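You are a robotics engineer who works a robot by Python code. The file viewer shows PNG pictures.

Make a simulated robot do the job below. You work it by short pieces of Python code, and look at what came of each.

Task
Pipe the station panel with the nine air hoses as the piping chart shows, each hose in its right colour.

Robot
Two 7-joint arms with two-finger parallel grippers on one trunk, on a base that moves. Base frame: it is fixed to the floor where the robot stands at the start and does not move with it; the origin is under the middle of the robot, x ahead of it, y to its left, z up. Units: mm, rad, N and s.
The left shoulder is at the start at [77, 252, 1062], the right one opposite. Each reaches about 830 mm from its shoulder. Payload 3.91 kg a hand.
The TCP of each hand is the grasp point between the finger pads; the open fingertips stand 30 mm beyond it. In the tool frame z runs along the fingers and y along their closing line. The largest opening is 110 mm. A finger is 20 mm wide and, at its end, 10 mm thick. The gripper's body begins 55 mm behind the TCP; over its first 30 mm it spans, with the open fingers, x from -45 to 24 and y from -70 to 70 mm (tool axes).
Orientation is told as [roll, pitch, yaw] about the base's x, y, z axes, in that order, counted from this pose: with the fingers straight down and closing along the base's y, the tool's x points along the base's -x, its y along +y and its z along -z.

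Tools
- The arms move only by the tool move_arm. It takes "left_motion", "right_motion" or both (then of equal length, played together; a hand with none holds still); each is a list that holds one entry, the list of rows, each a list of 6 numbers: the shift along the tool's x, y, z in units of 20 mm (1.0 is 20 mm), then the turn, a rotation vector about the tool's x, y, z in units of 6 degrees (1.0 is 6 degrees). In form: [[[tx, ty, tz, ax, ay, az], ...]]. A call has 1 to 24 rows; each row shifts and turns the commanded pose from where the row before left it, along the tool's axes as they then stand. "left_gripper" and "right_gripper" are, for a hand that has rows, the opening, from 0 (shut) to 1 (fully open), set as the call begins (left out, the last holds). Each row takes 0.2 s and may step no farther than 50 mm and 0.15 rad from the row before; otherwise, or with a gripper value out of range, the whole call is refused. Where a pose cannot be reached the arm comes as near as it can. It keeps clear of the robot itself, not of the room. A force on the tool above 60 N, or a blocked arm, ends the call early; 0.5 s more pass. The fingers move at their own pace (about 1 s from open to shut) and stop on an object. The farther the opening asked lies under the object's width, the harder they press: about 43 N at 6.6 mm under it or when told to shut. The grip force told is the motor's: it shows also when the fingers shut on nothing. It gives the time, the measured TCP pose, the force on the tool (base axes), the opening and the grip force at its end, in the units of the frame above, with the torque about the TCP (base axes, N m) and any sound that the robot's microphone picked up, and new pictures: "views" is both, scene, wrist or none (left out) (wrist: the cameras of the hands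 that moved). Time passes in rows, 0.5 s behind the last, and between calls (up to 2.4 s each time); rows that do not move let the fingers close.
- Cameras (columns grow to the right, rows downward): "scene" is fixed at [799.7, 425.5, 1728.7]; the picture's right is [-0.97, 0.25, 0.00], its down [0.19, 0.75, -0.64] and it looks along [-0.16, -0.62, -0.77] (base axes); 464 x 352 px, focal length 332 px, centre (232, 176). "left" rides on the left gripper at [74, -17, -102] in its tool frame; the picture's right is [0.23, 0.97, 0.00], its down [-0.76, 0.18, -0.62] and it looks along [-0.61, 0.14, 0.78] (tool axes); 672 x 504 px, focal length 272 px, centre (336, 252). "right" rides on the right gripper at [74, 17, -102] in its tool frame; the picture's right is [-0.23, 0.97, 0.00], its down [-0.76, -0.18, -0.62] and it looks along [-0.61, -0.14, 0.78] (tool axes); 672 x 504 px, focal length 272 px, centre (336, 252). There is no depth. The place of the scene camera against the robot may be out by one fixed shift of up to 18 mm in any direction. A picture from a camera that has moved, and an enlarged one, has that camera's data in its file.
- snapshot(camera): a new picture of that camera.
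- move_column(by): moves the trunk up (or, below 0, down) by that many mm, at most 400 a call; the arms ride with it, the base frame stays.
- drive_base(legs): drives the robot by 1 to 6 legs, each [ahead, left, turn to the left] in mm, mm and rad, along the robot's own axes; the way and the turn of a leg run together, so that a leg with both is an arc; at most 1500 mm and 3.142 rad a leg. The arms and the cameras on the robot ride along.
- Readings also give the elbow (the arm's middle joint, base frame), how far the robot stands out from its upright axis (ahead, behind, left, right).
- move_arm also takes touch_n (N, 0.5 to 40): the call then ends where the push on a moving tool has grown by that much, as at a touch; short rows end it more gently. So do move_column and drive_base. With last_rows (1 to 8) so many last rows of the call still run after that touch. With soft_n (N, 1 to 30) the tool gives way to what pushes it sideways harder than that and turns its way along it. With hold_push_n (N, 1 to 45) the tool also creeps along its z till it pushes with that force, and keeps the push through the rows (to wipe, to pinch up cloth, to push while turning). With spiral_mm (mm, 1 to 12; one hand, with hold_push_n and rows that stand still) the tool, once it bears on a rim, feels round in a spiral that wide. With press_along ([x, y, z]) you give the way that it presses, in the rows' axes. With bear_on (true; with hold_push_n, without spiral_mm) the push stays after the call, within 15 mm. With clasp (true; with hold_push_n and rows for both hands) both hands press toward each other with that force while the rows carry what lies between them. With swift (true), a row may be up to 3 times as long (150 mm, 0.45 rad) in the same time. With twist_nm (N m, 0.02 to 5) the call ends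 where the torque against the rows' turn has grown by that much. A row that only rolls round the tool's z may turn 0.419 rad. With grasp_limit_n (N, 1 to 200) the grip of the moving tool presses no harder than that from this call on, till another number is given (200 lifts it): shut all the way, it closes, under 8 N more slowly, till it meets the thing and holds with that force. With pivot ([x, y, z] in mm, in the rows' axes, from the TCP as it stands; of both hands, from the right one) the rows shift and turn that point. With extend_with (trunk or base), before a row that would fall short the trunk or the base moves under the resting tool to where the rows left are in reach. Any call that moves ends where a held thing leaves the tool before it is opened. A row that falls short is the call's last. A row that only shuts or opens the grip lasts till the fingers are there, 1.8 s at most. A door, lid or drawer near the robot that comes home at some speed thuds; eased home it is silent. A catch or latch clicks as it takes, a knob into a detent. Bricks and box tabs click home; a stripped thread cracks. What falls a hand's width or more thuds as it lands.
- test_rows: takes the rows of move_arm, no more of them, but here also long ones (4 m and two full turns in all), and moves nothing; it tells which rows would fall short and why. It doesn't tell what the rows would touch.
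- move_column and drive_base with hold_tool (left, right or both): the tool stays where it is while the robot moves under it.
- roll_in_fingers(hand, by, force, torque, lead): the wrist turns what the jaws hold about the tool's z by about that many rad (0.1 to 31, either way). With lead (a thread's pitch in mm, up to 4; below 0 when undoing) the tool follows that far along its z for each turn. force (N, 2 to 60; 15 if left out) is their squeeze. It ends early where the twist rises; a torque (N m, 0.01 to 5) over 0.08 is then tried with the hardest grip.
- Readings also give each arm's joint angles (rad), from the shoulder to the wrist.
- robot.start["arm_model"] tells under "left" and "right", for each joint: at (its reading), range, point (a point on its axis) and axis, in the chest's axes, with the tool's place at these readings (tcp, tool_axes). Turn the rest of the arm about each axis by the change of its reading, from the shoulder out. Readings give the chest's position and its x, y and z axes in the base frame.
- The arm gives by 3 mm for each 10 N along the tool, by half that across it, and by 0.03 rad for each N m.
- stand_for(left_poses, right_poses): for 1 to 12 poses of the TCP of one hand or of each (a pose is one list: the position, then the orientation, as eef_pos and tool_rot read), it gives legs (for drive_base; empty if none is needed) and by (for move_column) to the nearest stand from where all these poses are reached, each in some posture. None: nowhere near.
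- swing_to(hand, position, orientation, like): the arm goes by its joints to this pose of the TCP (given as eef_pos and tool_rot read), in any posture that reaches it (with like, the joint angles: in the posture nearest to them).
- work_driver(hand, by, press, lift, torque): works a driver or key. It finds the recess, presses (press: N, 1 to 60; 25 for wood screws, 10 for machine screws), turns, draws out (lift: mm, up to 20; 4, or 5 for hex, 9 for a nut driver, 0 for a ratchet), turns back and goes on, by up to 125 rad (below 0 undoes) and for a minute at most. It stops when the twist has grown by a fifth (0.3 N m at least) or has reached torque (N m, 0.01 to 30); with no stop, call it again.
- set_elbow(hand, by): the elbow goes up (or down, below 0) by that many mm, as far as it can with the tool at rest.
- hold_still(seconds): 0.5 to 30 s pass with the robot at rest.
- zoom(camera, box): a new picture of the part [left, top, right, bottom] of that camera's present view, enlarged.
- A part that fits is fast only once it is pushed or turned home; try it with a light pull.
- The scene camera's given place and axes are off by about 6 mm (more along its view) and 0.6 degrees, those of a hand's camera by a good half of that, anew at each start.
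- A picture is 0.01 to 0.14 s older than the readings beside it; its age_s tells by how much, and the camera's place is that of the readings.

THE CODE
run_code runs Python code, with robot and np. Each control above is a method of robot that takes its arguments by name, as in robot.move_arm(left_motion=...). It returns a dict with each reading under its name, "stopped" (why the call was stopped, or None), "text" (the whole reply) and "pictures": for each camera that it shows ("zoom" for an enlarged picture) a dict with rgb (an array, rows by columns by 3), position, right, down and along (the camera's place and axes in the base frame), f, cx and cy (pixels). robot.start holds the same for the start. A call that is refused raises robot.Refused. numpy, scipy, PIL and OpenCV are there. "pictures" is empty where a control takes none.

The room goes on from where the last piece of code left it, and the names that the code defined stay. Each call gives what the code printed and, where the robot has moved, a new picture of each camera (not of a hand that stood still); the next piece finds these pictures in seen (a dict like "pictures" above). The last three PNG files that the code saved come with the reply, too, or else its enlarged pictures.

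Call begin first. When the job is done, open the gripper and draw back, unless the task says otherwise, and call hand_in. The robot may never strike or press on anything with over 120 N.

Request:
begin()

```text
The code runs in /workdir/runs/start0.
clock: 0.0
left_eef_pos: [327.5, 161.9, 1091.1]
left_tool_rot: [0.0, 0.001, -0.001]
left_ft_force: [0.2, -1.3, -0.6]
left_ft_torque: [0.0, 0.0, 0.0]
left_gripper_width: 110.0
left_finger_force: 0.0
left_joint angles: [2.552, 0.731, -1.23, 2.196, 2.21, -1.852, 1.614]
left_elbow: [317.1, 452.7, 1177.0]
right_eef_pos: [389.5, -188.5, 1015.2]
right_tool_rot: [-0.001, 0.0, 0.0]
right_ft_force: [0.0, -0.5, -0.2]
right_ft_torque: [-0.03, 0.01, -0.02]
right_gripper_width: 110.0
right_finger_force: 0.1
right_joint angles: [2.203, 0.787, -1.152, 2.182, -1.248, 1.92, -1.681]
right_elbow: [331.7, -469.5, 1092.1]
trunk travel left (down, up): [-325.0, 189.0]
robot x, y, heading: [-1.3, -0.8, -0.0]
stands out: [438.0, 311.0, 525.0, 542.0]
chest position: [60.2, -0.2, 1072.8]
chest axes: [[0.8457, 0.0, -0.5337], [0.0, 1.0, 0.0], [0.5337, 0.0, 0.8457]]
at 0 s; pictures: scene, right, left
```

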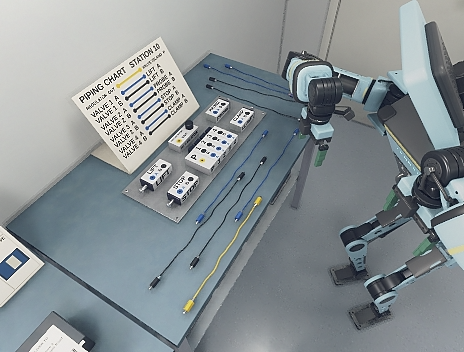

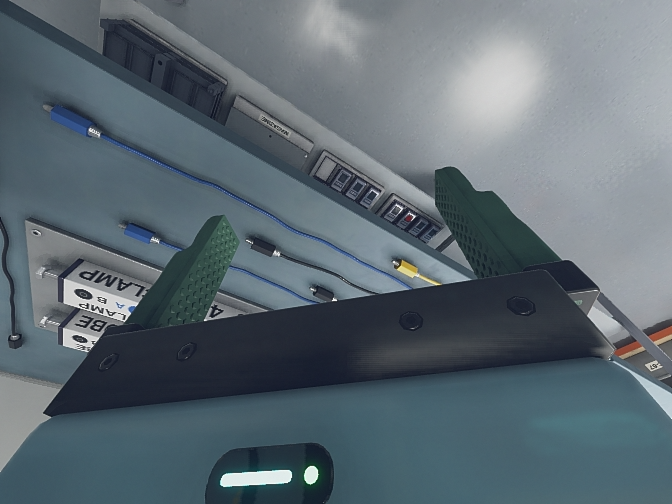

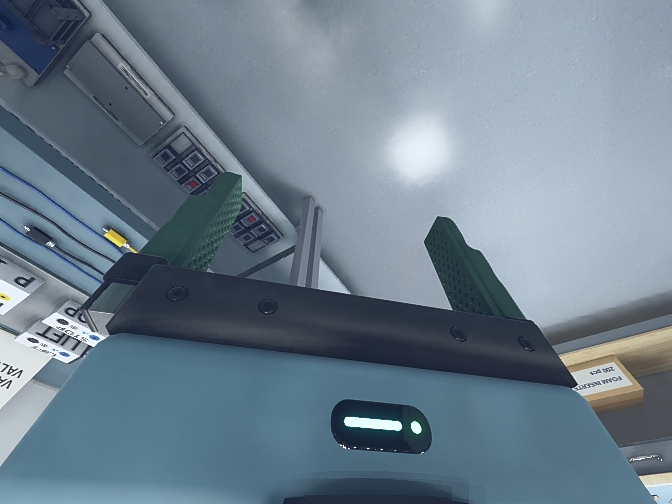

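```python
from PIL import Image
print(robot.start.keys())
print(robot.start['arm_model'])
for k,p in robot.start['pictures'].items():
    print(k,{a:b for a,b in p.items() if a!='rgb'})
r=robot.zoom(camera='scene',box=[70,30,200,180]); Image.fromarray(r['pictures']['zoom']['rgb']).save('z1.png')
r=robot.zoom(camera='scene',box=[115,85,275,230]); Image.fromarray(r['pictures']['zoom']['rgb']).save('z2.png')
r=robot.zoom(camera='scene',box=[130,50,330,330]); Image.fromarray(r['pictures']['zoom']['rgb']).save('z3.png')
print(r['text'])
```

```text
dict_keys(['stopped', 'text', 'clock', 'left_eef_pos', 'left_tool_rot', 'left_ft_force', 'left_ft_torque', 'left_gripper_width', 'left_finger_force', 'left_joint angles', 'left_elbow', 'right_eef_pos', 'right_tool_rot', 'right_ft_force', 'right_ft_torque', 'right_gripper_width', 'right_finger_force', 'right_joint angles', 'right_elbow', 'trunk travel left (down, up)', 'robot x, y, heading', 'stands out', 'chest position', 'chest axes', 'pictures', 'arm_model'])
{'left': {'at': [2.55115, 0.73059, -1.22993, 2.19632, 2.20994, -1.85145, 1.6153], 'range': [[-1.15192, 2.96706], [-0.40143, 2.56563], [-2.56563, 2.56563], [0.03491, 2.51327], [-2.86234, 2.86234], [-2.00713, 2.00713], [-3.00197, 3.00197]], 'point': [[20.0, 182.0, 0.0], [20.0, 252.0, 0.0], [61.4, 318.6, 61.8], [160.1, 453.0, 227.2], [153.4, 362.6, 275.5], [114.9, 162.1, 319.8], [144.3, 162.1, 273.3]], 'axis': [[0.0, -1.0, 0.0], [-0.8307, 0.0, 0.5567], [-0.4146, -0.6673, -0.6187], [0.9071, -0.249, -0.3393], [0.1841, 0.9597, -0.2121], [-0.8448, 0.0442, -0.5332], [-0.5337, 0.0007, 0.8457]], 'slides': [False, False, False, False, False, False, False], 'tcp': [216.3, 162.0, 159.1], 'tool_axes': [[-0.8457, -0.0002, -0.5337], [0.0002, 1.0, -0.0007], [0.5337, -0.0007, -0.8457]]}, 'right':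 {'at': [2.20278, 0.78784, -1.15104, 2.18131, -1.24774, 1.92004, -1.68023], 'range': [[-1.15192, 2.96706], [-0.40143, 2.56563], [-2.56563, 2.56563], [0.03491, 2.51327], [-2.86234, 2.86234], [-2.00713, 2.00713], [-3.00197, 3.00197]], 'point': [[20.0, -182.0, 0.0], [20.0, -252.0, 0.0], [76.8, -322.8, 41.6], [217.9, -468.6, 160.0], [227.3, -383.1, 216.3], [207.4, -188.0, 288.1], [236.7, -188.0, 241.6]], 'axis': [[0.0, -1.0, 0.0], [0.5907, 0.0, -0.8069], [0.5691, -0.7089, 0.4166], [-0.7725, -0.2874, 0.5662], [-0.0955, 0.9342, 0.3439], [-0.8405, 0.1094, -0.5306], [0.5338, -0.0004, -0.8456]], 'slides': [False, False, False, False, False, False, False], 'tcp': [308.8, -188.0, 127.4], 'tool_axes': [[-0.8456, 0.0002, -0.5338], [0.0004, 1.0, -0.0003], [0.5338, -0.0004, -0.8456]]}}
scene {'position': array([ 799.7,  425.5, 1728.7]), 'right': array([-0.9686,  0.2486,  0.    ]), 'down': array([ 0.1913,  0.7454, -0.6385]), 'along': array([-0.1588, -0.6185, -0.7696]), 'f': 331.5, 'cx': 232.0, 'cy': 176.0, 'age_s': 0.099}
right {'position': array([ 316. , -169.9, 1117.9]), 'right': array([ 0.2278,  0.9737, -0.0012]), 'down': array([ 0.7615, -0.1775,  0.6235]), 'along': array([ 0.6069, -0.1429, -0.7819]), 'f': 272.3, 'cx': 336.0, 'cy': 252.0, 'age_s': 0.014}
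left {'position': array([ 255.7,  144.6, 1193.5]), 'right': array([-0.2284,  0.9736, -0.001 ]), 'down': array([0.7607, 0.1791, 0.6239]), 'along': array([ 0.6076,  0.1418, -0.7815]), 'f': 272.3, 'cx': 336.0, 'cy': 252.0, 'age_s': 0.044}
1.26 times; it has an f, cx and cy of its own
at 0 s; pictures: z1.png, z2.png, z3.png
```

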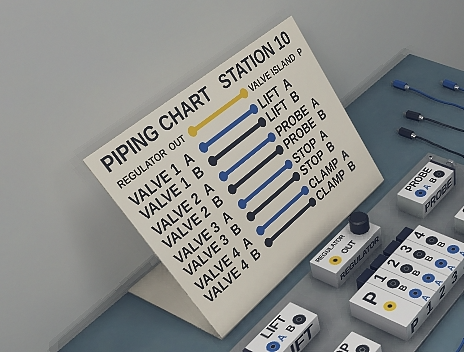

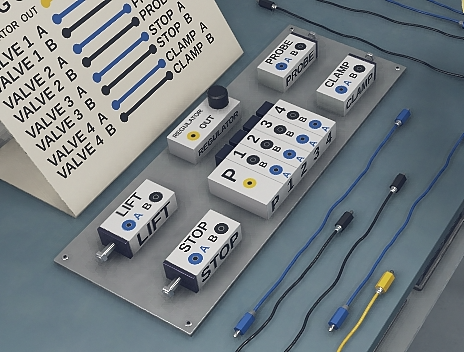

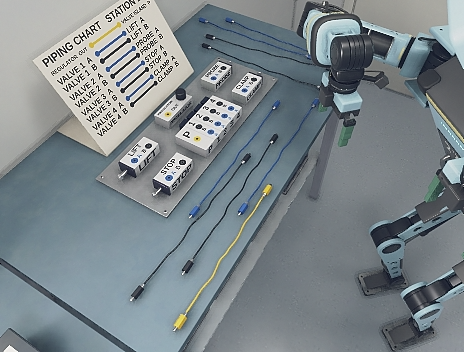

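```python
def Z(cam,box,name,scale=2):
    r=robot.zoom(camera=cam,box=box); p=r['pictures']['zoom']
    im=Image.fromarray(p['rgb']); 
    if scale!=1: im=im.resize((int(im.width*scale),int(im.height*scale)),Image.LANCZOS)
    im.save(name); return p
p=Z('scene',[85,45,185,150],'z1.png')
p=Z('scene',[190,50,310,130],'z2.png')
p=Z('scene',[140,120,310,320],'z3.png')
print(p['rgb'].shape)
```

```text
(352, 464, 3)
at 0 s; pictures: z1.png, z2.png, z3.png
```

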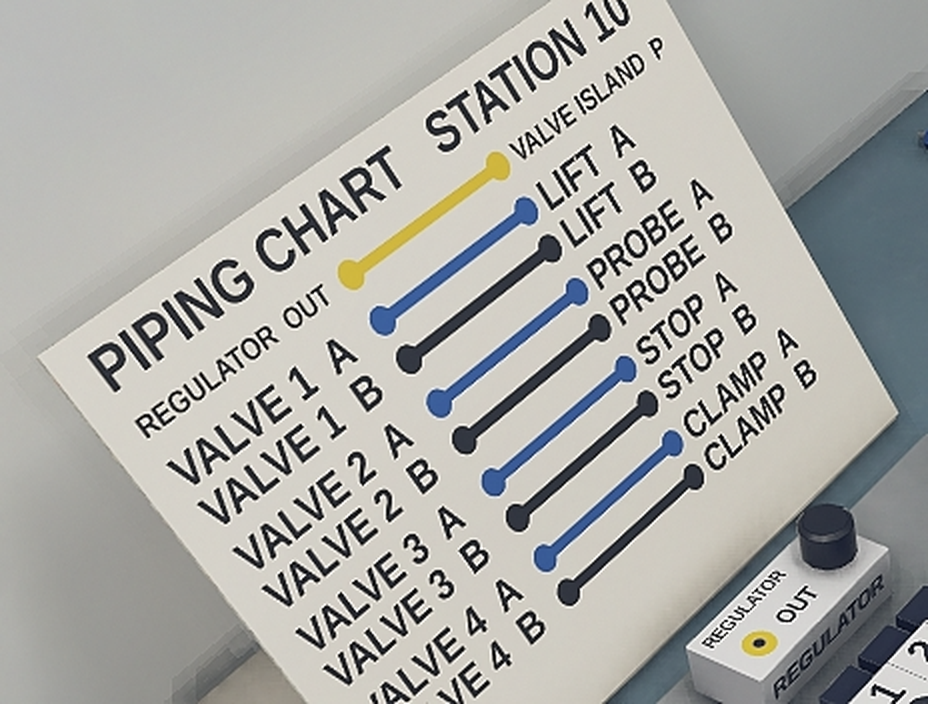

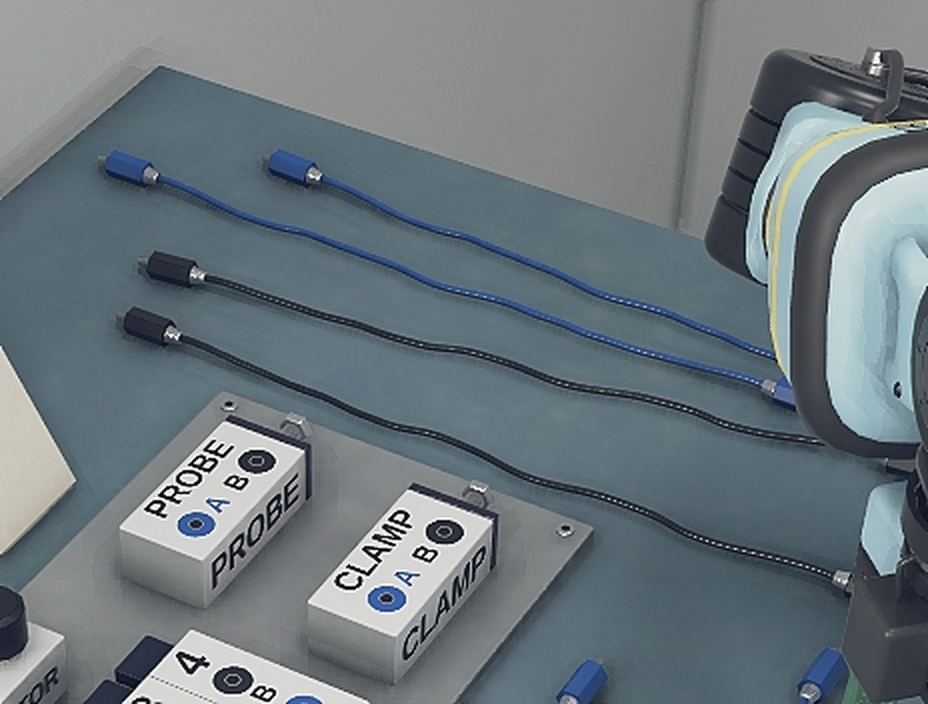

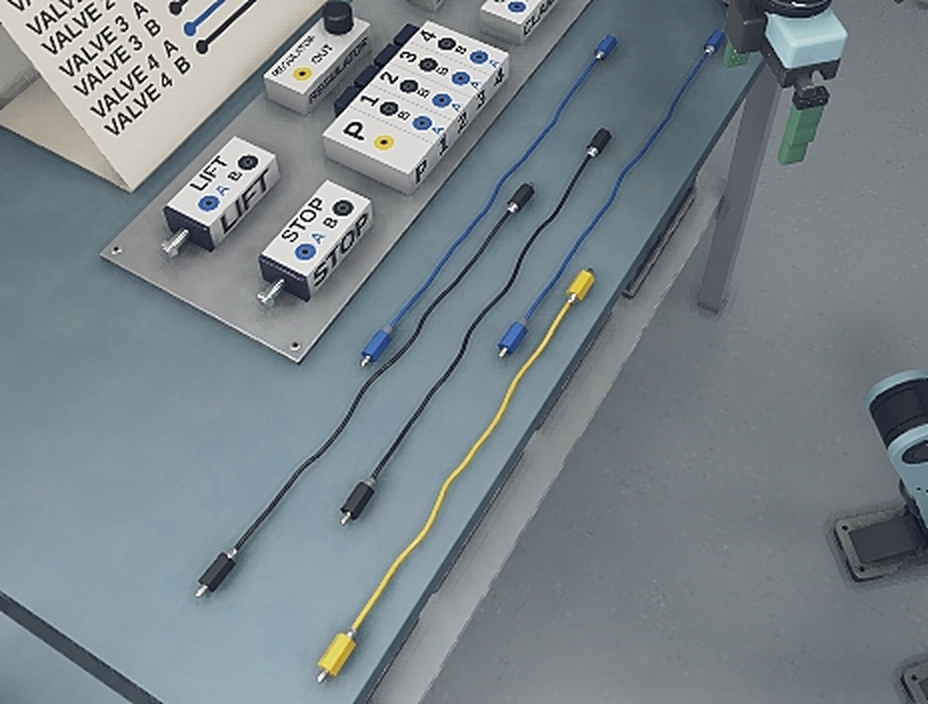

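```python
import numpy as np, cv2, json
from scipy.spatial.transform import Rotation as Rot
np.set_printoptions(precision=1,suppress=True,linewidth=150)
R0=np.diag([-1.,1,-1])
def rpy2R(rpy): return Rot.from_euler('xyz',rpy).as_matrix()@R0
def R2rpy(R): return Rot.from_matrix(R@R0.T).as_euler('xyz')
def ray(p,u,v):
    d=p['along']+p['right']*(u-p['cx'])/p['f']+p['down']*(v-p['cy'])/p['f']
    return np.array(p['position'],float),d/np.linalg.norm(d)
def onz(p,u,v,z):
    o,d=ray(p,u,v); return o+d*(z-o[2])/d[2]
def proj(p,X):
    d=np.array(X,float)-p['position']; 
    return np.array([p['cx']+p['f']*(d@p['right'])/(d@p['along']),p['cy']+p['f']*(d@p['down'])/(d@p['along'])])
def tri(rays):
    A=np.zeros((3,3));b=np.zeros(3)
    for o,d in rays:
        M=np.eye(3)-np.outer(d,d);A+=M;b+=M@o
    X=np.linalg.solve(A,b)
    return X,[float(np.linalg.norm(np.cross(X-o,d))) for o,d in rays]
S=robot.start['pictures']
# yellow near plug, etc.
print(tri([ray(S['scene'],258.5,201),ray(S['right'],405,268),ray(S['left'],115,238)]))
print(tri([ray(S['scene'],297,132),ray(S['right'],68,120)]))
print(tri([ray(S['scene'],266,133),ray(S['right'],138,233)]))
for z in [800,850]:
  print(z)
  for n,(u,v) in dict(tabNL=(176,347),tabFR=(211,53),edge=(305,140),plateNL=(178,222),plateFL=(123,192),plateFR=(219,96),plateNR=(267,112),yel1=(189,306),yel2=(258.5,201),b1=(207,68),b2=(229,68)).items():
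    print(n,onz(S['scene'],u,v,z))
```

```text
(array([ 566.4, -137.8,  859.4]), [11.166712821918827, 3.2208771623803965, 10.09249023601842])
(array([ 319.6, -429.2,  847.4]), [4.172732543071952, 4.172732543072237])
(array([ 441.4, -444.5,  855.2]), [5.150552143078609, 5.150552143078636])
800
tabNL [887.2 192.3 800. ]
tabFR [  506.1 -1162.4   800. ]
edge [ 278.7 -429.5  800. ]
plateNL [ 827.3 -175.7  800. ]
plateFL [ 995.7 -345.2  800. ]
plateFR [ 547.8 -793.8  800. ]
plateNR [ 371.5 -632.3  800. ]
yel1 [837.8  99.1 800. ]
yel2 [ 547.8 -190.5  800. ]
b1 [  554.8 -1029.9   800. ]
b2 [  448.5 -1002.6   800. ]
850
tabNL [882.5 204.8 850. ]
tabFR [  521.9 -1076.9   850. ]
edge [ 306.7 -383.5  850. ]
plateNL [ 825.8 -143.3  850. ]
plateFL [ 985.1 -303.7  850. ]
plateFR [ 561.3 -728.2  850. ]
plateNR [ 394.6 -575.3  850. ]
yel1 [835.8 116.7 850. ]
yel2 [ 561.4 -157.3  850. ]
b1 [ 568.  -951.6  850. ]
b2 [ 467.4 -925.8  850. ]
at 0 s; pictures: none, as the robot has not moved
```

```python
p1=Z('scene',[232,0,464,176],'z1.png')
p2=Z('scene',[232,150,464,326],'z2.png')
p3=Z('scene',[0,0,464,352],'z3.png')
```

```text
at 0 s; pictures: z1.png, z2.png, z3.png
```

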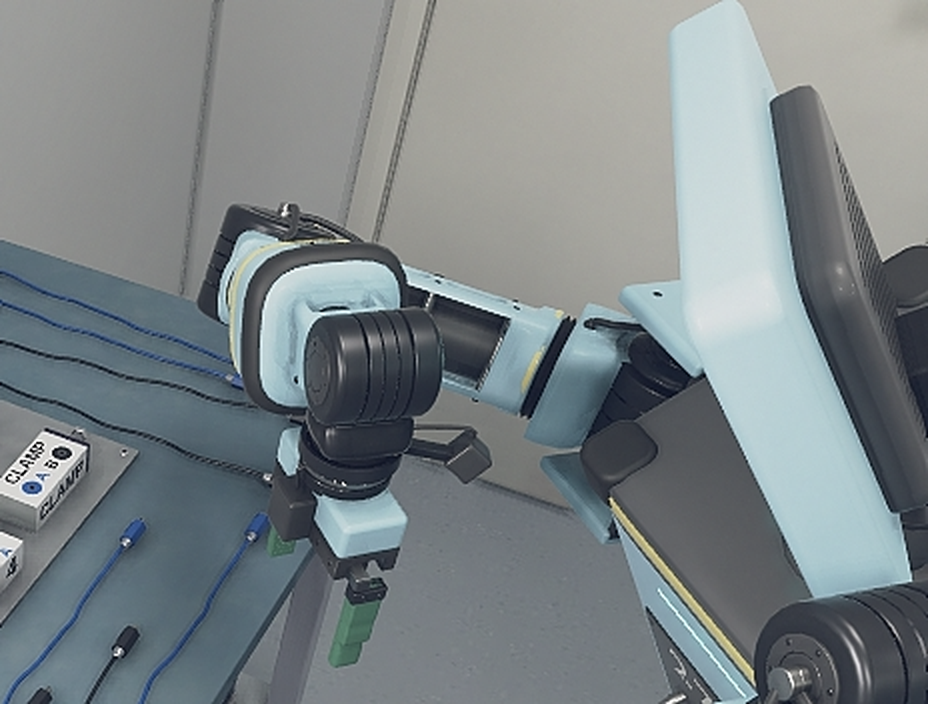

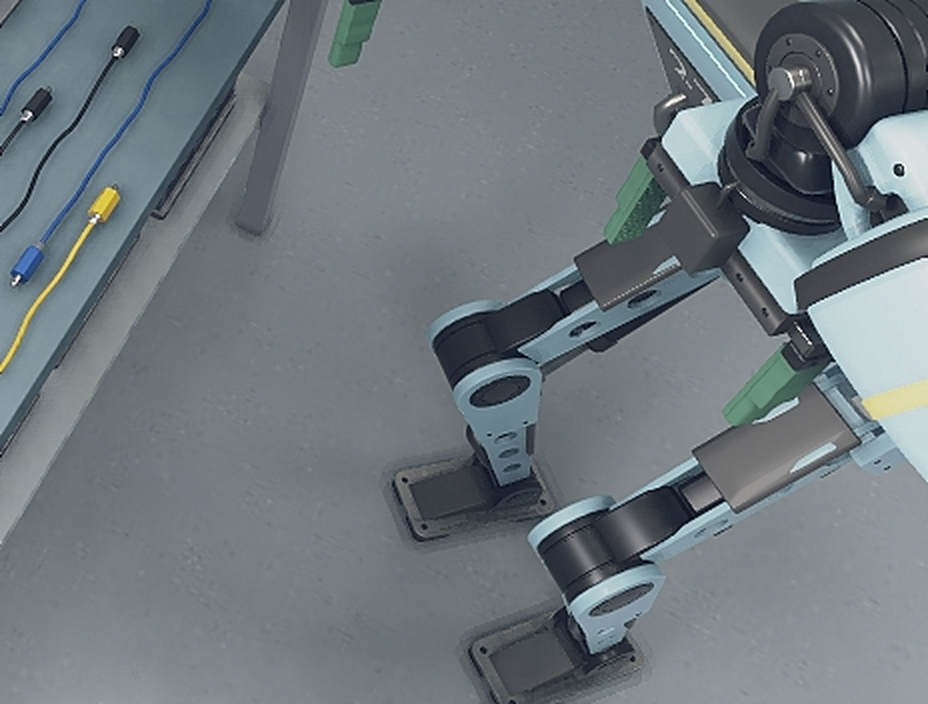

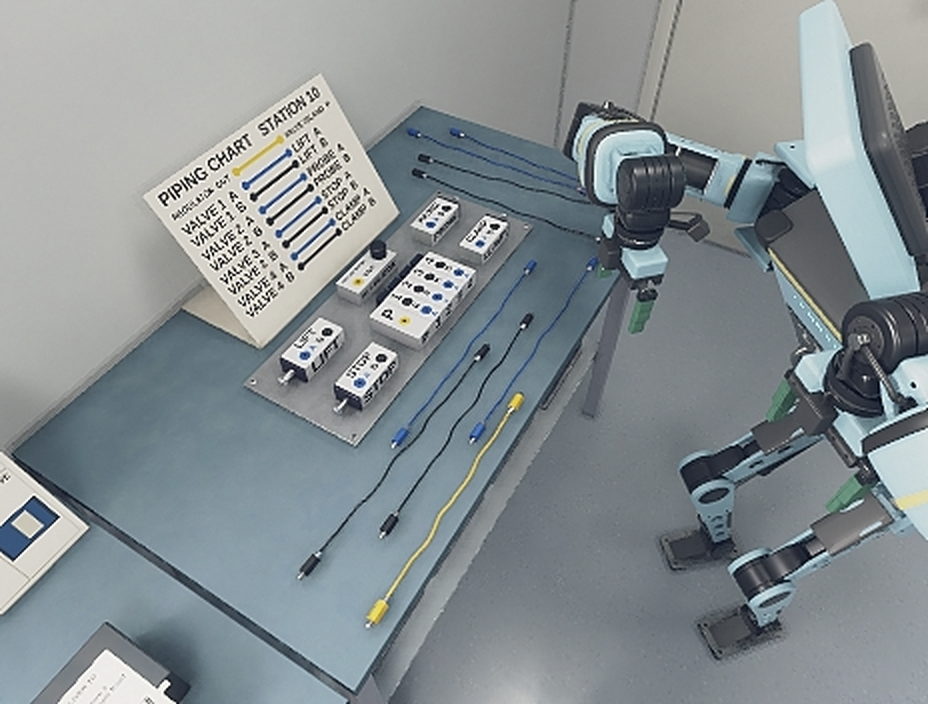

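```python
w=[onz(p1,480/2,482/2,0),onz(p1,570/2,512/2,0)]
print(w)
e1=onz(p3,356/2,692/2,850);e2=onz(p3,612/2,282/2,850)
print(e1,e2,np.degrees(np.arctan2(*(e1-e2)[[1,0]])))
e3=onz(p3,356/2,445/2,855);e4=onz(p3,534/2,225/2,855)
print(np.degrees(np.arctan2(*(e3-e4)[[1,0]])))
th=np.arctan2(*(e1-e2)[[1,0]])-np.pi/2
A=np.array([np.cos(th),np.sin(th),0]);L=np.array([-np.sin(th),np.cos(th),0])
print(th,[ (x@A,x@L) for x in w+[e1,e2,e3,e4,onz(p3,422/2,106/2,850),onz(p2,255/2,232/2,0),onz(p2,150/2,300/2,150)]])
```

```text
[array([ -612.7, -1278.7,     0. ]), array([ -739.4, -1156.2,     0. ])]
[877.5 203.8 850. ] [ 305.1 -377.5  850. ] 45.44833328472931
45.01491646147567
-0.7775732714326407 [(np.float64(460.43550267956493), np.float64(-1341.0647960676706)), (np.float64(284.25039857570385), np.float64(-1342.633980655098)), (np.float64(482.291976379804), np.float64(760.8438664373008)), (np.float64(482.29197637980394), np.float64(-54.95530771256589)), (np.float64(685.6257094050068), np.float64(480.8800144917122)), (np.float64(681.0448710729218), np.float64(-124.67492179345388)), (np.float64(1127.4368382269288), np.float64(-401.3252408525767)), (np.float64(514.999625936277), np.float64(-351.4014042654294)), (np.float64(574.3072469568012), np.float64(-68.80638527793211))]
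at 0 s; pictures: none, as the robot has not moved
```

```python
r=robot.move_column(by=150); print(r['text'])
r=robot.drive_base(legs=[[0,0,-0.782],[170,175,0]]); print(r['text'])
```

```text
clock: 2.3
left_eef_pos: [328.5, 162.7, 1241.1]
left_tool_rot: [0.0, 0.002, -0.002]
left_ft_force: [0.5, -0.3, 0.3]
left_ft_torque: [0.0, -0.01, 0.0]
left_gripper_width: 110.0
left_finger_force: 0.1
left_joint angles: [2.124, 0.682, -1.138, 2.093, 2.079, -1.96, 1.557]
left_elbow: [300.2, 439.6, 1302.1]
right_eef_pos: [389.6, -188.0, 1163.0]
right_tool_rot: [0.001, 0.002, -0.002]
right_ft_force: [-0.5, -0.4, -0.4]
right_ft_torque: [-0.03, -0.01, 0.0]
right_gripper_width: 110.0
right_finger_force: 0.0
right_joint angles: [1.812, 0.719, -1.058, 2.049, -1.374, 2.009, -1.777]
right_elbow: [306.1, -450.5, 1220.5]
trunk travel left (down, up): [-475.0, 39.0]
robot x, y, heading: [-1.2, -0.8, -0.0]
stands out: [435.0, 280.0, 514.0, 527.0]
chest position: [16.3, 1.4, 1222.2]
chest axes: [[0.9574, 0.0, -0.2888], [0.0, 1.0, 0.0], [0.2888, 0.0, 0.9574]]
clock: 7.0
left_eef_pos: [594.6, -88.4, 1242.6]
left_tool_rot: [0.0, 0.0, -0.75]
left_ft_force: [-0.4, 0.3, 0.3]
left_ft_torque: [0.0, 0.01, 0.01]
left_gripper_width: 110.0
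left_finger_force: 0.0
left_joint angles: [2.128, 0.681, -1.136, 2.093, 2.08, -1.96, 1.559]
left_elbow: [761.5, 137.3, 1301.4]
right_eef_pos: [401.7, -388.2, 1166.6]
right_tool_rot: [0.003, -0.001, -0.748]
right_ft_force: [0.9, 0.6, 0.6]
right_ft_torque: [-0.01, -0.02, -0.03]
right_gripper_width: 110.0
right_finger_force: 0.0
right_joint angles: [1.813, 0.719, -1.056, 2.049, -1.372, 2.011, -1.777]
right_elbow: [158.6, -521.5, 1218.9]
trunk travel left (down, up): [-472.0, 42.0]
robot x, y, heading: [240.5, 18.8, -0.746]
stands out: [434.0, 280.0, 514.0, 527.0]
chest position: [255.6, 5.0, 1222.8]
chest axes: [[0.7029, -0.6503, -0.2881], [0.6791, 0.734, 0.0], [0.2115, -0.1957, 0.9576]]
at 7 s; pictures: scene, right, left
```

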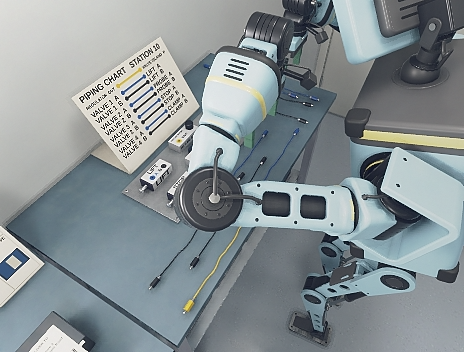

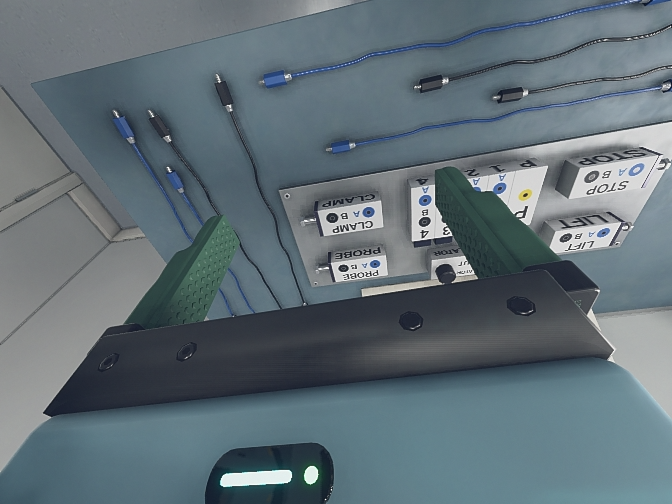

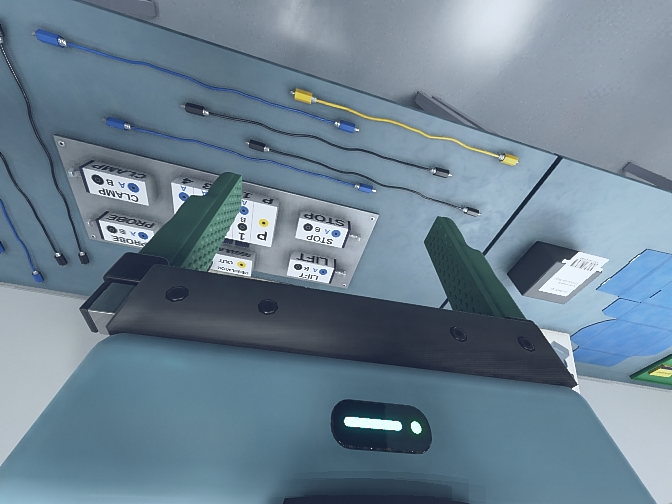

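```python
import time
from scipy.optimize import least_squares
TH=-0.782
RT=Rot.from_euler('z',TH).as_matrix()   # table->base
def t2b(x): return RT@np.array(x,float)
def b2t(x): return RT.T@np.array(x,float)
st=dict(r)
def upd(r):
    global st
    st.update({k:v for k,v in r.items() if k!='pictures'})
    return r
def pose(h): return b2t(st[h+'_eef_pos']), RT.T@rpy2R(st[h+'_tool_rot'])
def picT(p):
    q=dict(p)
    for k in ['position','right','down','along']: q[k]=b2t(p[k])
    return q
def rows_between(p0,Ra,p1,Rb,step=40,astep=0.12,n=None):
    rv=Rot.from_matrix(Ra.T@Rb).as_rotvec()
    if n is None: n=max(1,int(np.ceil(max(np.linalg.norm(p1-p0)/step,np.linalg.norm(rv)/astep))))
    rows=[];R=Ra.copy();dR=Rot.from_rotvec(rv/n).as_matrix()
    for i in range(n):
        rows.append(list(R.T@((p1-p0)/n)/20)+list(rv/n/np.radians(6)))
        R=R@dR
    return [[float(x) for x in w] for w in rows]
def brief(r,hs=('left','right')):
    s=''
    for h in hs:
        p,R=pose(h)
        s+=f"{h}: p={p} z={np.round(R[:,2],2).tolist()} y={np.round(R[:,1],2).tolist()} F={b2t(st[h+'_ft_force'])} w={st[h+'_gripper_width']} g={st[h+'_finger_force']} q={np.round(st[h+'_joint angles'],2).tolist()}\n"
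    print(s+f"stopped={r.get('stopped')} t={st['clock']}")
AM=robot.start['arm_model']
def fk_chest(h,q):
    m=AM[h];T=np.eye(4);pts=[]
    for i in range(7):
        ax=np.array(m['axis'][i]);ax=ax/np.linalg.norm(ax);pt=np.array(m['point'][i])
        pts.append(T[:3,:3]@pt+T[:3,3])
        Ri=Rot.from_rotvec(ax*(q[i]-m['at'][i])).as_matrix()
        Ti=np.eye(4);Ti[:3,:3]=Ri;Ti[:3,3]=pt-Ri@pt
        T=T@Ti
    return T[:3,:3]@np.array(m['tcp'])+T[:3,3],T[:3,:3]@np.array(m['tool_axes']).T,np.array(pts)
def chest(): return b2t(st['chest position']),RT.T@np.array(st['chest axes']).T
def fk(h,q,ch=None):
    c,C=ch or chest(); p,R,pts=fk_chest(h,q); return c+C@p,C@R,pts@C.T+c
for h in ['left','right']:
    p,R,pts=fk(h,st[h+'_joint angles']); print(p,pose(h)[0],np.round(R-pose(h)[1],3).max()); print(pts)
print(chest(), b2t(list(st['robot x, y, heading'][:2])+[0]))
pl=picT(seen['left']);pr=picT(seen['right']);ps=picT(S['scene'])
print(tri([ray(pl,263,223),ray(pr,526,195)]), tri([ray(pl,115,123),ray(pr,340,147)]))
```

```text
[ 482.9  356.5 1241.9] [ 484.2  356.3 1242.6] 0.003
[[ 190.5  366.2 1217. ]
 [ 188.   436.2 1217. ]
 [ 260.7  501.6 1237.4]
 [ 443.9  633.7 1301.5]
 [ 473.8  549.7 1352.5]
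 [ 482.3  356.7 1431.9]
 [ 482.5  356.7 1376.9]]
[ 556.7    9.1 1165.3] [ 558.6    7.6 1166.6] 0.001
[[ 203.4    2.5 1217. ]
 [ 205.9  -67.5 1217. ]
 [ 283.2 -130.6 1213.3]
 [ 480.8 -257.4 1218.4]
 [ 524.4 -177.4 1265.9]
 [ 556.4    8.6 1355.3]
 [ 556.4    8.8 1300.4]]
(array([ 177.8,  183.7, 1222.8]), array([[ 1. , -0. ,  0.3],
       [ 0. ,  1. ,  0. ],
       [-0.3,  0. ,  1. ]])) [157.4 182.8   0. ]
(array([729.6, 273.3, 887.7]), [0.04473788145942275, 0.04473788145953095]) (array([619.8,   3.7, 843.1]), [2.9543700453771042, 2.954370045377206])
at 7 s; pictures: none, as the robot has not moved
```

```python
def Rt(yaw=0,pitch=0,roll=0):
    # degrees, in table frame; pitch>0 : fingers point toward -a (after yaw) ; 
    return Rot.from_euler('xyz',np.radians([roll,pitch,yaw])).as_matrix()@R0
def mv(h,p=None,R=None,g=None,step=40,astep=0.12,n=None,test=True,quiet=False,**kw):
    p0,Ra=pose(h)
    p=p0 if p is None else np.array(p,float); R=Ra if R is None else R
    rows=rows_between(p0,Ra,p,R,step,astep,n)
    out=None
    for i in range(0,len(rows),24):
        a={h+'_motion':[rows[i:i+24]]}
        if g is not None: a[h+'_gripper']=g
        out=upd(robot.move_arm(**a,**kw))
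        if out['stopped']: break
    p1,R1=pose(h)
    e=np.linalg.norm(p1-p);ea=np.degrees(Rot.from_matrix(R1.T@R).magnitude())
    if not quiet or out['stopped'] or e>3 or ea>2: print(h,'at',p1,'err %.1f mm %.1f deg'%(e,ea),'F',b2t(st[h+'_ft_force']),'w',st[h+'_gripper_width'],'stop:',out['stopped'])
    return out
def snap(cam):
    r=robot.snapshot(camera=cam); p=picT(r['pictures'][cam]); 
    if cam!='scene': p['tool']=pose(cam)
    p['cam']=cam
    return p
def zm(cam,box):
    r=robot.zoom(camera=cam,box=[float(b) for b in box]); p=picT(r['pictures']['zoom'])
    if cam!='scene': p['tool']=pose(cam)
    p['cam']=cam
    return p
def save(p,name,scale=1):
    im=Image.fromarray(p['rgb'] if isinstance(p,dict) else p)
    if scale!=1: im=im.resize((int(im.width*scale),int(im.height*scale)),Image.LANCZOS)
    im.save(name)
p0,Ra=pose('left')
print(robot.test_rows(left_motion=[rows_between(p0,Ra,np.array([730,300,1050.]),Rt())])['text'])
r=mv('left',[730,300,1050],Rt()); print(r['text'])
```

```text
every row is in reach
left at [ 729.5  301.6 1053.6] err 4.0 mm 0.1 deg F [-0.3  0.6  0.1] w 110.0 stop: None
clock: 9.1
left_eef_pos: [730.1, -300.1, 1053.6]
left_tool_rot: [-0.001, 0.001, -0.78]
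left_ft_force: [0.2, 0.6, 0.1]
left_ft_torque: [0.01, 0.01, 0.01]
left_gripper_width: 110.0
left_finger_force: 0.1
left_joint angles: [1.92, 0.311, -1.581, 1.227, 1.62, -1.593, 0.883]
left_elbow: [730.3, 8.3, 1234.4]
right_eef_pos: [402.1, -388.5, 1166.8]
right_tool_rot: [0.003, -0.001, -0.748]
right_ft_force: [0.3, 0.2, -0.7]
right_ft_torque: [0.01, 0.01, -0.01]
right_gripper_width: 110.0
right_finger_force: 0.0
right_joint angles: [1.815, 0.719, -1.056, 2.049, -1.37, 2.012, -1.777]
right_elbow: [158.6, -521.5, 1218.9]
left joints allow a turn about the tool's z of: [3.84, -2.094]
trunk travel left (down, up): [-472.0, 42.0]
robot x, y, heading: [240.6, 18.8, -0.746]
stands out: [624.0, 280.0, 392.0, 527.0]
chest position: [255.8, 4.4, 1223.0]
chest axes: [[0.7026, -0.6499, -0.2898], [0.6791, 0.734, 0.0001], [0.2127, -0.1969, 0.9571]]
at 9 s; pictures: scene, left
```

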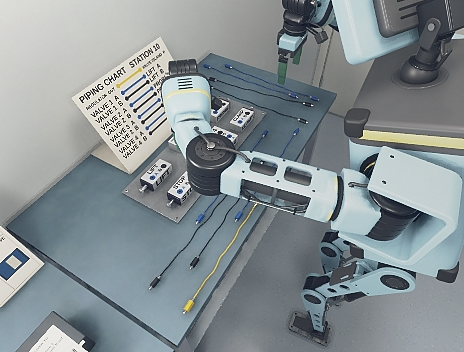

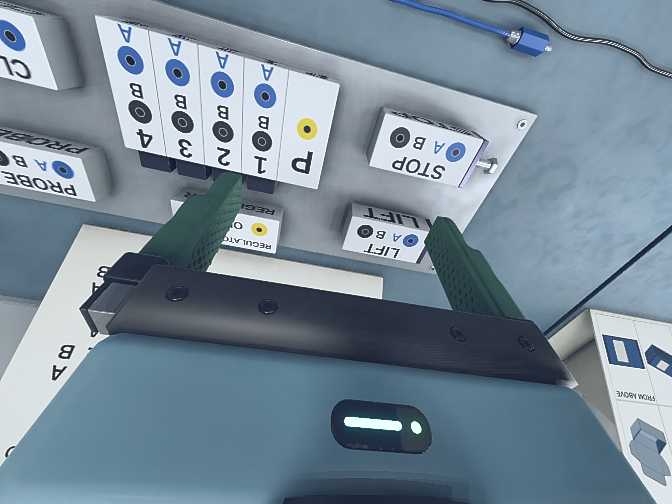

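```python
r=mv('left',[730,300,1050],Rt())
save(zm('left',[200,50,340,155]),'z1.png')
save(zm('left',[480,5,570,75]),'z2.png')
save(zm('left',[540,280,672,504]),'z3.png')
```

```text
left at [ 732.1  299.2 1046.7] err 4.0 mm 0.2 deg F [-0.6 -0.4 -1.2] w 110.0 stop: None
at 10 s; pictures: scene, left, z1.png, z2.png, z3.png
```

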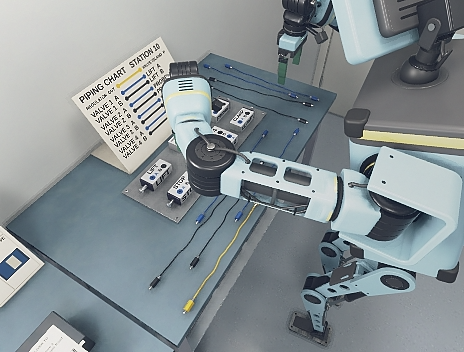

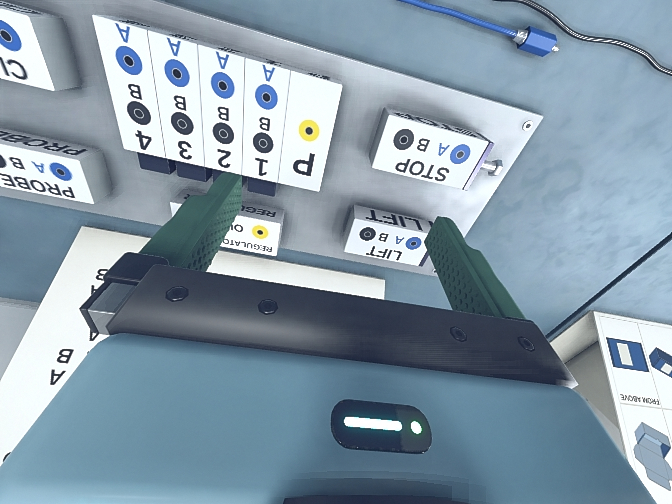

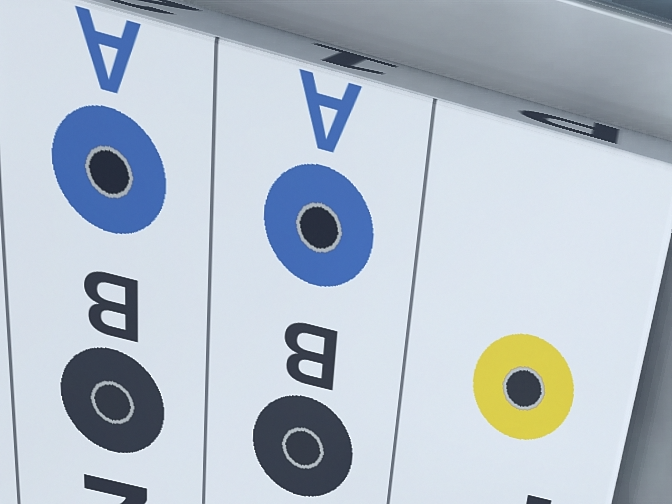

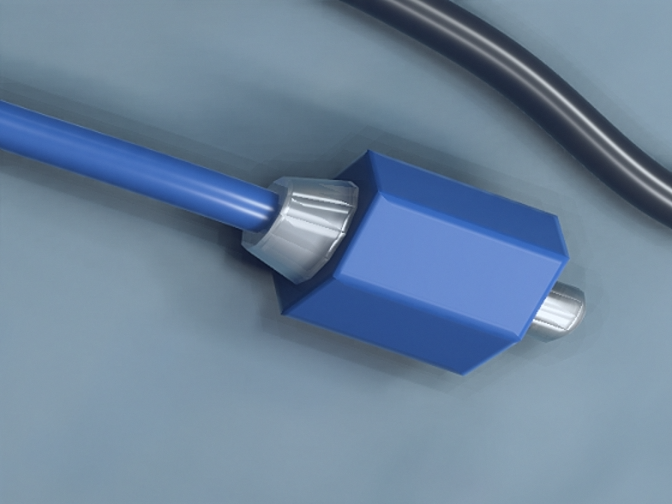

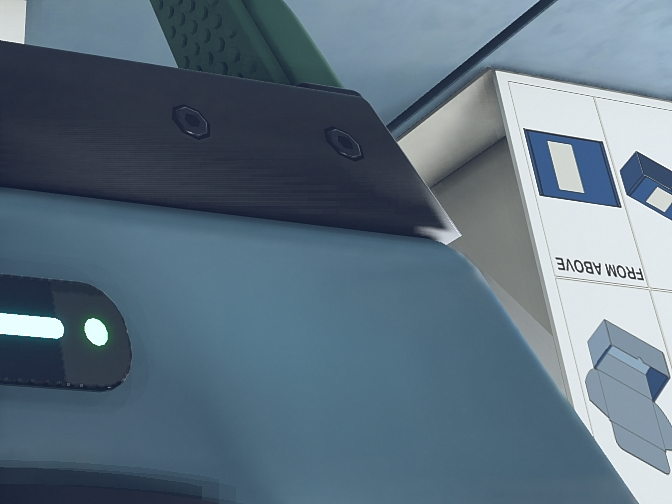

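```python
for i in range(3):
    r=upd(robot.hold_still(seconds=0.5)); print(pose('left')[0],st['chest position'],st['left_tool_rot'])
r=mv('left',[730,300,1050],Rt())
for i in range(3):
    r=upd(robot.hold_still(seconds=0.5)); print(pose('left')[0],st['chest position'],st['left_tool_rot'])
r=mv('left',[730,200,1050],Rt())
for i in range(3):
    r=upd(robot.hold_still(seconds=0.5)); print(pose('left')[0],st['chest position'],st['left_tool_rot'])
```

```text
[ 732.   299.3 1046.9] [255.8, 4.5, 1223.0] [-0.005, -0.002, -0.78]
[ 732.   299.4 1047. ] [255.8, 4.6, 1223.0] [-0.005, -0.002, -0.78]
[ 732.   299.4 1047. ] [255.8, 4.6, 1223.0] [-0.005, -0.002, -0.78]
left at [ 729.3  299.5 1050.2] err 0.9 mm 0.2 deg F [0.4 0.3 0.6] w 110.0 stop: None
[ 729.3  299.6 1049.9] [255.7, 4.6, 1223.0] [0.005, 0.003, -0.781]
[ 729.3  299.5 1049.8] [255.8, 4.6, 1223.0] [0.005, 0.003, -0.781]
[ 729.3  299.5 1049.8] [255.8, 4.6, 1223.0] [0.005, 0.003, -0.781]
left at [ 729.1  199.4 1049.6] err 1.2 mm 0.5 deg F [-0.4  0.4  0. ] w 110.0 stop: None
[ 729.1  199.8 1049.6] [255.7, 4.5, 1222.9] [0.0, -0.006, -0.789]
[ 729.1  200.  1049.7] [255.8, 4.5, 1222.9] [0.0, -0.006, -0.789]
[ 729.1  200.1 1049.7] [255.8, 4.6, 1222.9] [0.0, -0.006, -0.789]
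at 16 s; pictures: scene, left
```

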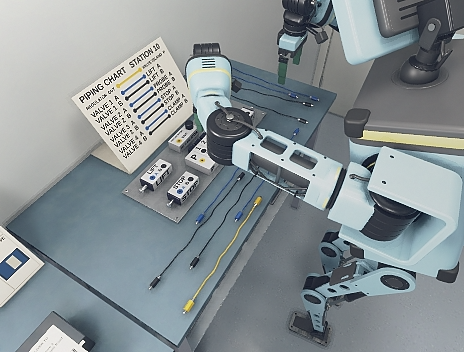

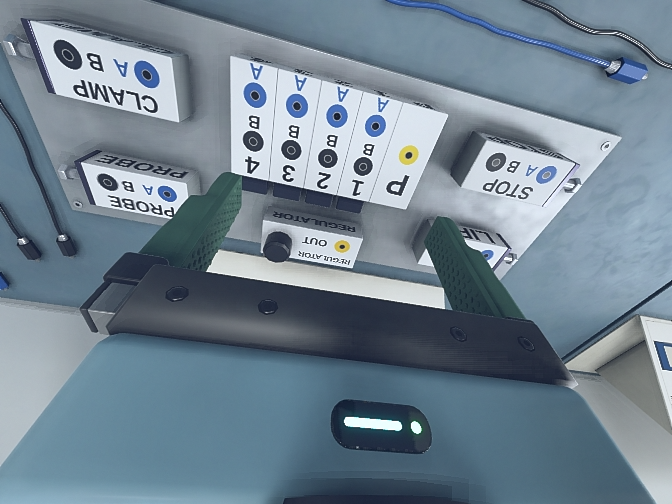

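```python
p=snap('left')
pix={'V4A':(255,95),'V3A':(297,105),'V2A':(337,116),'V1A':(375,125),'V4B':(253,141),'V3B':(291,150),'V2B':(328,158),'V1B':(363,166),'P':(408,155),'OUT':(342,246),
'STOPA':(546,174),'STOPB':(496,162),'CLAMPA':(147,74),'CLAMPB':(68,55),'PROBEA':(167,193),'PROBEB':(108,182),'LIFTA':(487,255)}
PORT={k:onz(p,*v,887.) for k,v in pix.items()}
PORT['LIFTB']=PORT['LIFTA']+(PORT['STOPB']-PORT['STOPA'])
for k,v in PORT.items(): print(k,v)
def rect(p,c,half=16,res=0.1,z=None):
    n=int(2*half/res); g=(np.arange(n)+0.5)*res-half
    # image: columns -> -l (right), rows -> -a (toward robot)
    Lg,Ag=np.meshgrid(-g,-g)
    X=np.stack([c[0]+Ag,c[1]+Lg,np.full_like(Ag,c[2] if z is None else z)],-1)-p['position']
    zz=X@p['along'];u=p['cx']+p['f']*(X@p['right'])/zz;v=p['cy']+p['f']*(X@p['down'])/zz
    im=cv2.remap(p['rgb'],(u-0.5).astype(np.float32),(v-0.5).astype(np.float32),cv2.INTER_LINEAR,borderValue=(0,0,0))
    return im,lambda col,row:np.array([c[0]-((row+0.5)*res-half),c[1]-((col+0.5)*res-half),c[2] if z is None else z])
def zoom_at(cam,full,X,w=112):
    u,v=proj(full,X); h=w*0.75
    l=np.clip(u-w/2,0,full['rgb'].shape[1]-w);t=np.clip(v-h/2,0,full['rgb'].shape[0]-h)
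    return zm(cam,[l,t,l+w,t+h])
t0=time.time()
ims=[]
for k in PORT:
    z=zoom_at('left',p,PORT[k]); ims.append(rect(z,PORT[k],res=0.2)[0])
print(time.time()-t0, z['f'],z['cx'],z['cy'])
save(np.vstack([np.hstack(ims[i:i+6]) for i in range(0,18,6)]),'z1.png')
```

```text
V4A [712.  125.4 887. ]
V3A [711.7 161.2 887. ]
V2A [712.6 197.  887. ]
V1A [712.3 232.2 887. ]
V4B [750.8 125.  887. ]
V3B [751.3 160.7 887. ]
V2B [751.  196.8 887. ]
V1B [751.2 232.3 887. ]
P [731.1 271.7 887. ]
OUT [853.3 235.4 887. ]
STOPA [718.4 415.1 887. ]
STOPB [718.5 358.6 887. ]
CLAMPA [716.1  39.  887. ]
CLAMPB [716.3 -19.  887. ]
PROBEA [825.1  37.9 887. ]
PROBEB [825.4 -19.5 887. ]
LIFTA [827.1 416.5 887. ]
LIFTB [827.2 360.  887. ]
25.101542472839355 1633.9 -321.6 280.2
at 16 s; pictures: z1.png
```

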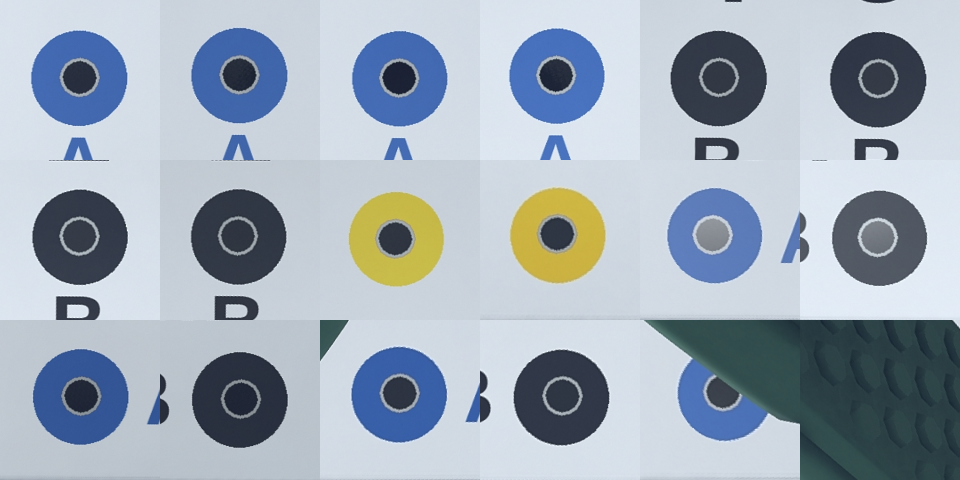

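```python
from scipy.ndimage import map_coordinates, gaussian_filter
def fit_disc(p,c):
    c=np.array(c,float)
    for it in range(3):
        res=0.1;im,f=rect(p,c,half=16,res=res)
        g=im.astype(float).min(2)
        ang=np.linspace(0,2*np.pi,72,endpoint=False)
        rr=np.arange(5.5,14,0.05) if it==0 else np.arange(8,11,0.05)
        pts=[]
        gs=gaussian_filter(g,1.5)
        for a in ang:
            x=(16+rr*np.cos(a))/res-0.5;y=(16+rr*np.sin(a))/res-0.5
            v=map_coordinates(gs,[y,x],order=1); d=np.gradient(v)
            big=np.where(d>0.6*d.max())[0]
            if len(big)==0 or v.max()-v.min()<35: continue
            i=big[0]
            while i+1<len(d) and d[i+1]>d[i]: i+=1
            pts.append((x[i],y[i]))
        if len(pts)<50: return None
        pts=np.array(pts)
        s=least_squares(lambda t:np.hypot(pts[:,0]-t[0],pts[:,1]-t[1])-t[2],[160,160,95],loss='cauchy',f_scale=3 if it==0 else 1.5)
        c=f(s.x[0],s.x[1]); inl=(np.abs(s.fun)<4).sum()
    if inl<64 or abs(s.x[2]*res-9.5)>0.7: return None
    return c,s.x[2]*res
OBS=[]
def survey(cam,names=None,w=200):
    full=snap(cam); zs=[]; got=[]
    for k in (names or PORT):
        u,v=proj(full,PORT[k])
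        if not(12<u<660 and 12<v<300) or (PORT[k]-full['position'])@full['along']<0: continue
        z=None
        for q in zs:
            uv=[proj(q,PORT[k]+d) for d in ([14,14,0],[14,-14,0],[-14,14,0],[-14,-14,0])]
            if all(0<a<672 and 0<b<504 for a,b in uv): z=q
        if z is None: z=zoom_at(cam,full,PORT[k],w); zs.append(z)
        o=fit_disc(z,PORT[k])
        if o is None: continue
        d=o[0]-full['position']
        xy=np.array([d@full['right'],d@full['down']])/(d@full['along'])
        OBS.append(dict(cam=cam,view=st['clock'],k=k,xy=xy,pos=full['position'],C=np.array([full['right'],full['down'],full['along']]).T,tool=full['tool'],X=o[0],r=o[1]))
        got.append(k)
    print(cam,len(got),got)
    return full
survey('left')
for pp,RR in [([770,380,1060],Rt(0,0)),([790,330,1010],Rt(-35,0)),([760,250,1020],Rt(-70,0)),([760,230,1000],Rt(-20,-20))]:
    r=mv('left',pp,RR); upd(robot.hold_still(seconds=0.7)); survey('left')
```

```text
left 16 ['V4A', 'V3A', 'V2A', 'V1A', 'V4B', 'V3B', 'V2B', 'V1B', 'P', 'OUT', 'STOPA', 'STOPB', 'CLAMPA', 'CLAMPB', 'PROBEA', 'PROBEB']
left at [ 766.7  380.2 1060.1] err 3.3 mm 0.1 deg F [ 0.1 -0.1  0.2] w 110.0 stop: None
left 10 ['V4B', 'V3B', 'V2B', 'V1B', 'P', 'OUT', 'STOPA', 'STOPB', 'LIFTA', 'LIFTB']
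left at [ 793.8  331.9 1008.9] err 4.4 mm 0.3 deg F [-0.9 -0.2  0. ] w 110.0 stop: None
left 14 ['V4A', 'V3A', 'V2A', 'V1A', 'V4B', 'V3B', 'V2B', 'V1B', 'P', 'OUT', 'STOPB', 'PROBEB', 'LIFTA', 'LIFTB']
left at [ 758.9  250.  1021.3] err 1.7 mm 0.3 deg F [0.5 0.5 0.4] w 110.0 stop: None
left 8 ['V2A', 'V1A', 'V4B', 'V3B', 'V2B', 'V1B', 'P', 'OUT']
left at [ 760.   227.9 1000.1] err 2.1 mm 0.2 deg F [-0.1  0.3  0. ] w 110.0 stop: None
left 15 ['V4A', 'V3A', 'V2A', 'V1A', 'V4B', 'V3B', 'V2B', 'V1B', 'P', 'OUT', 'CLAMPA', 'PROBEA', 'PROBEB', 'LIFTA', 'LIFTB']
at 25 s; pictures: scene, left, 096_zoom.png, 097_zoom.png, 098_zoom.png
```

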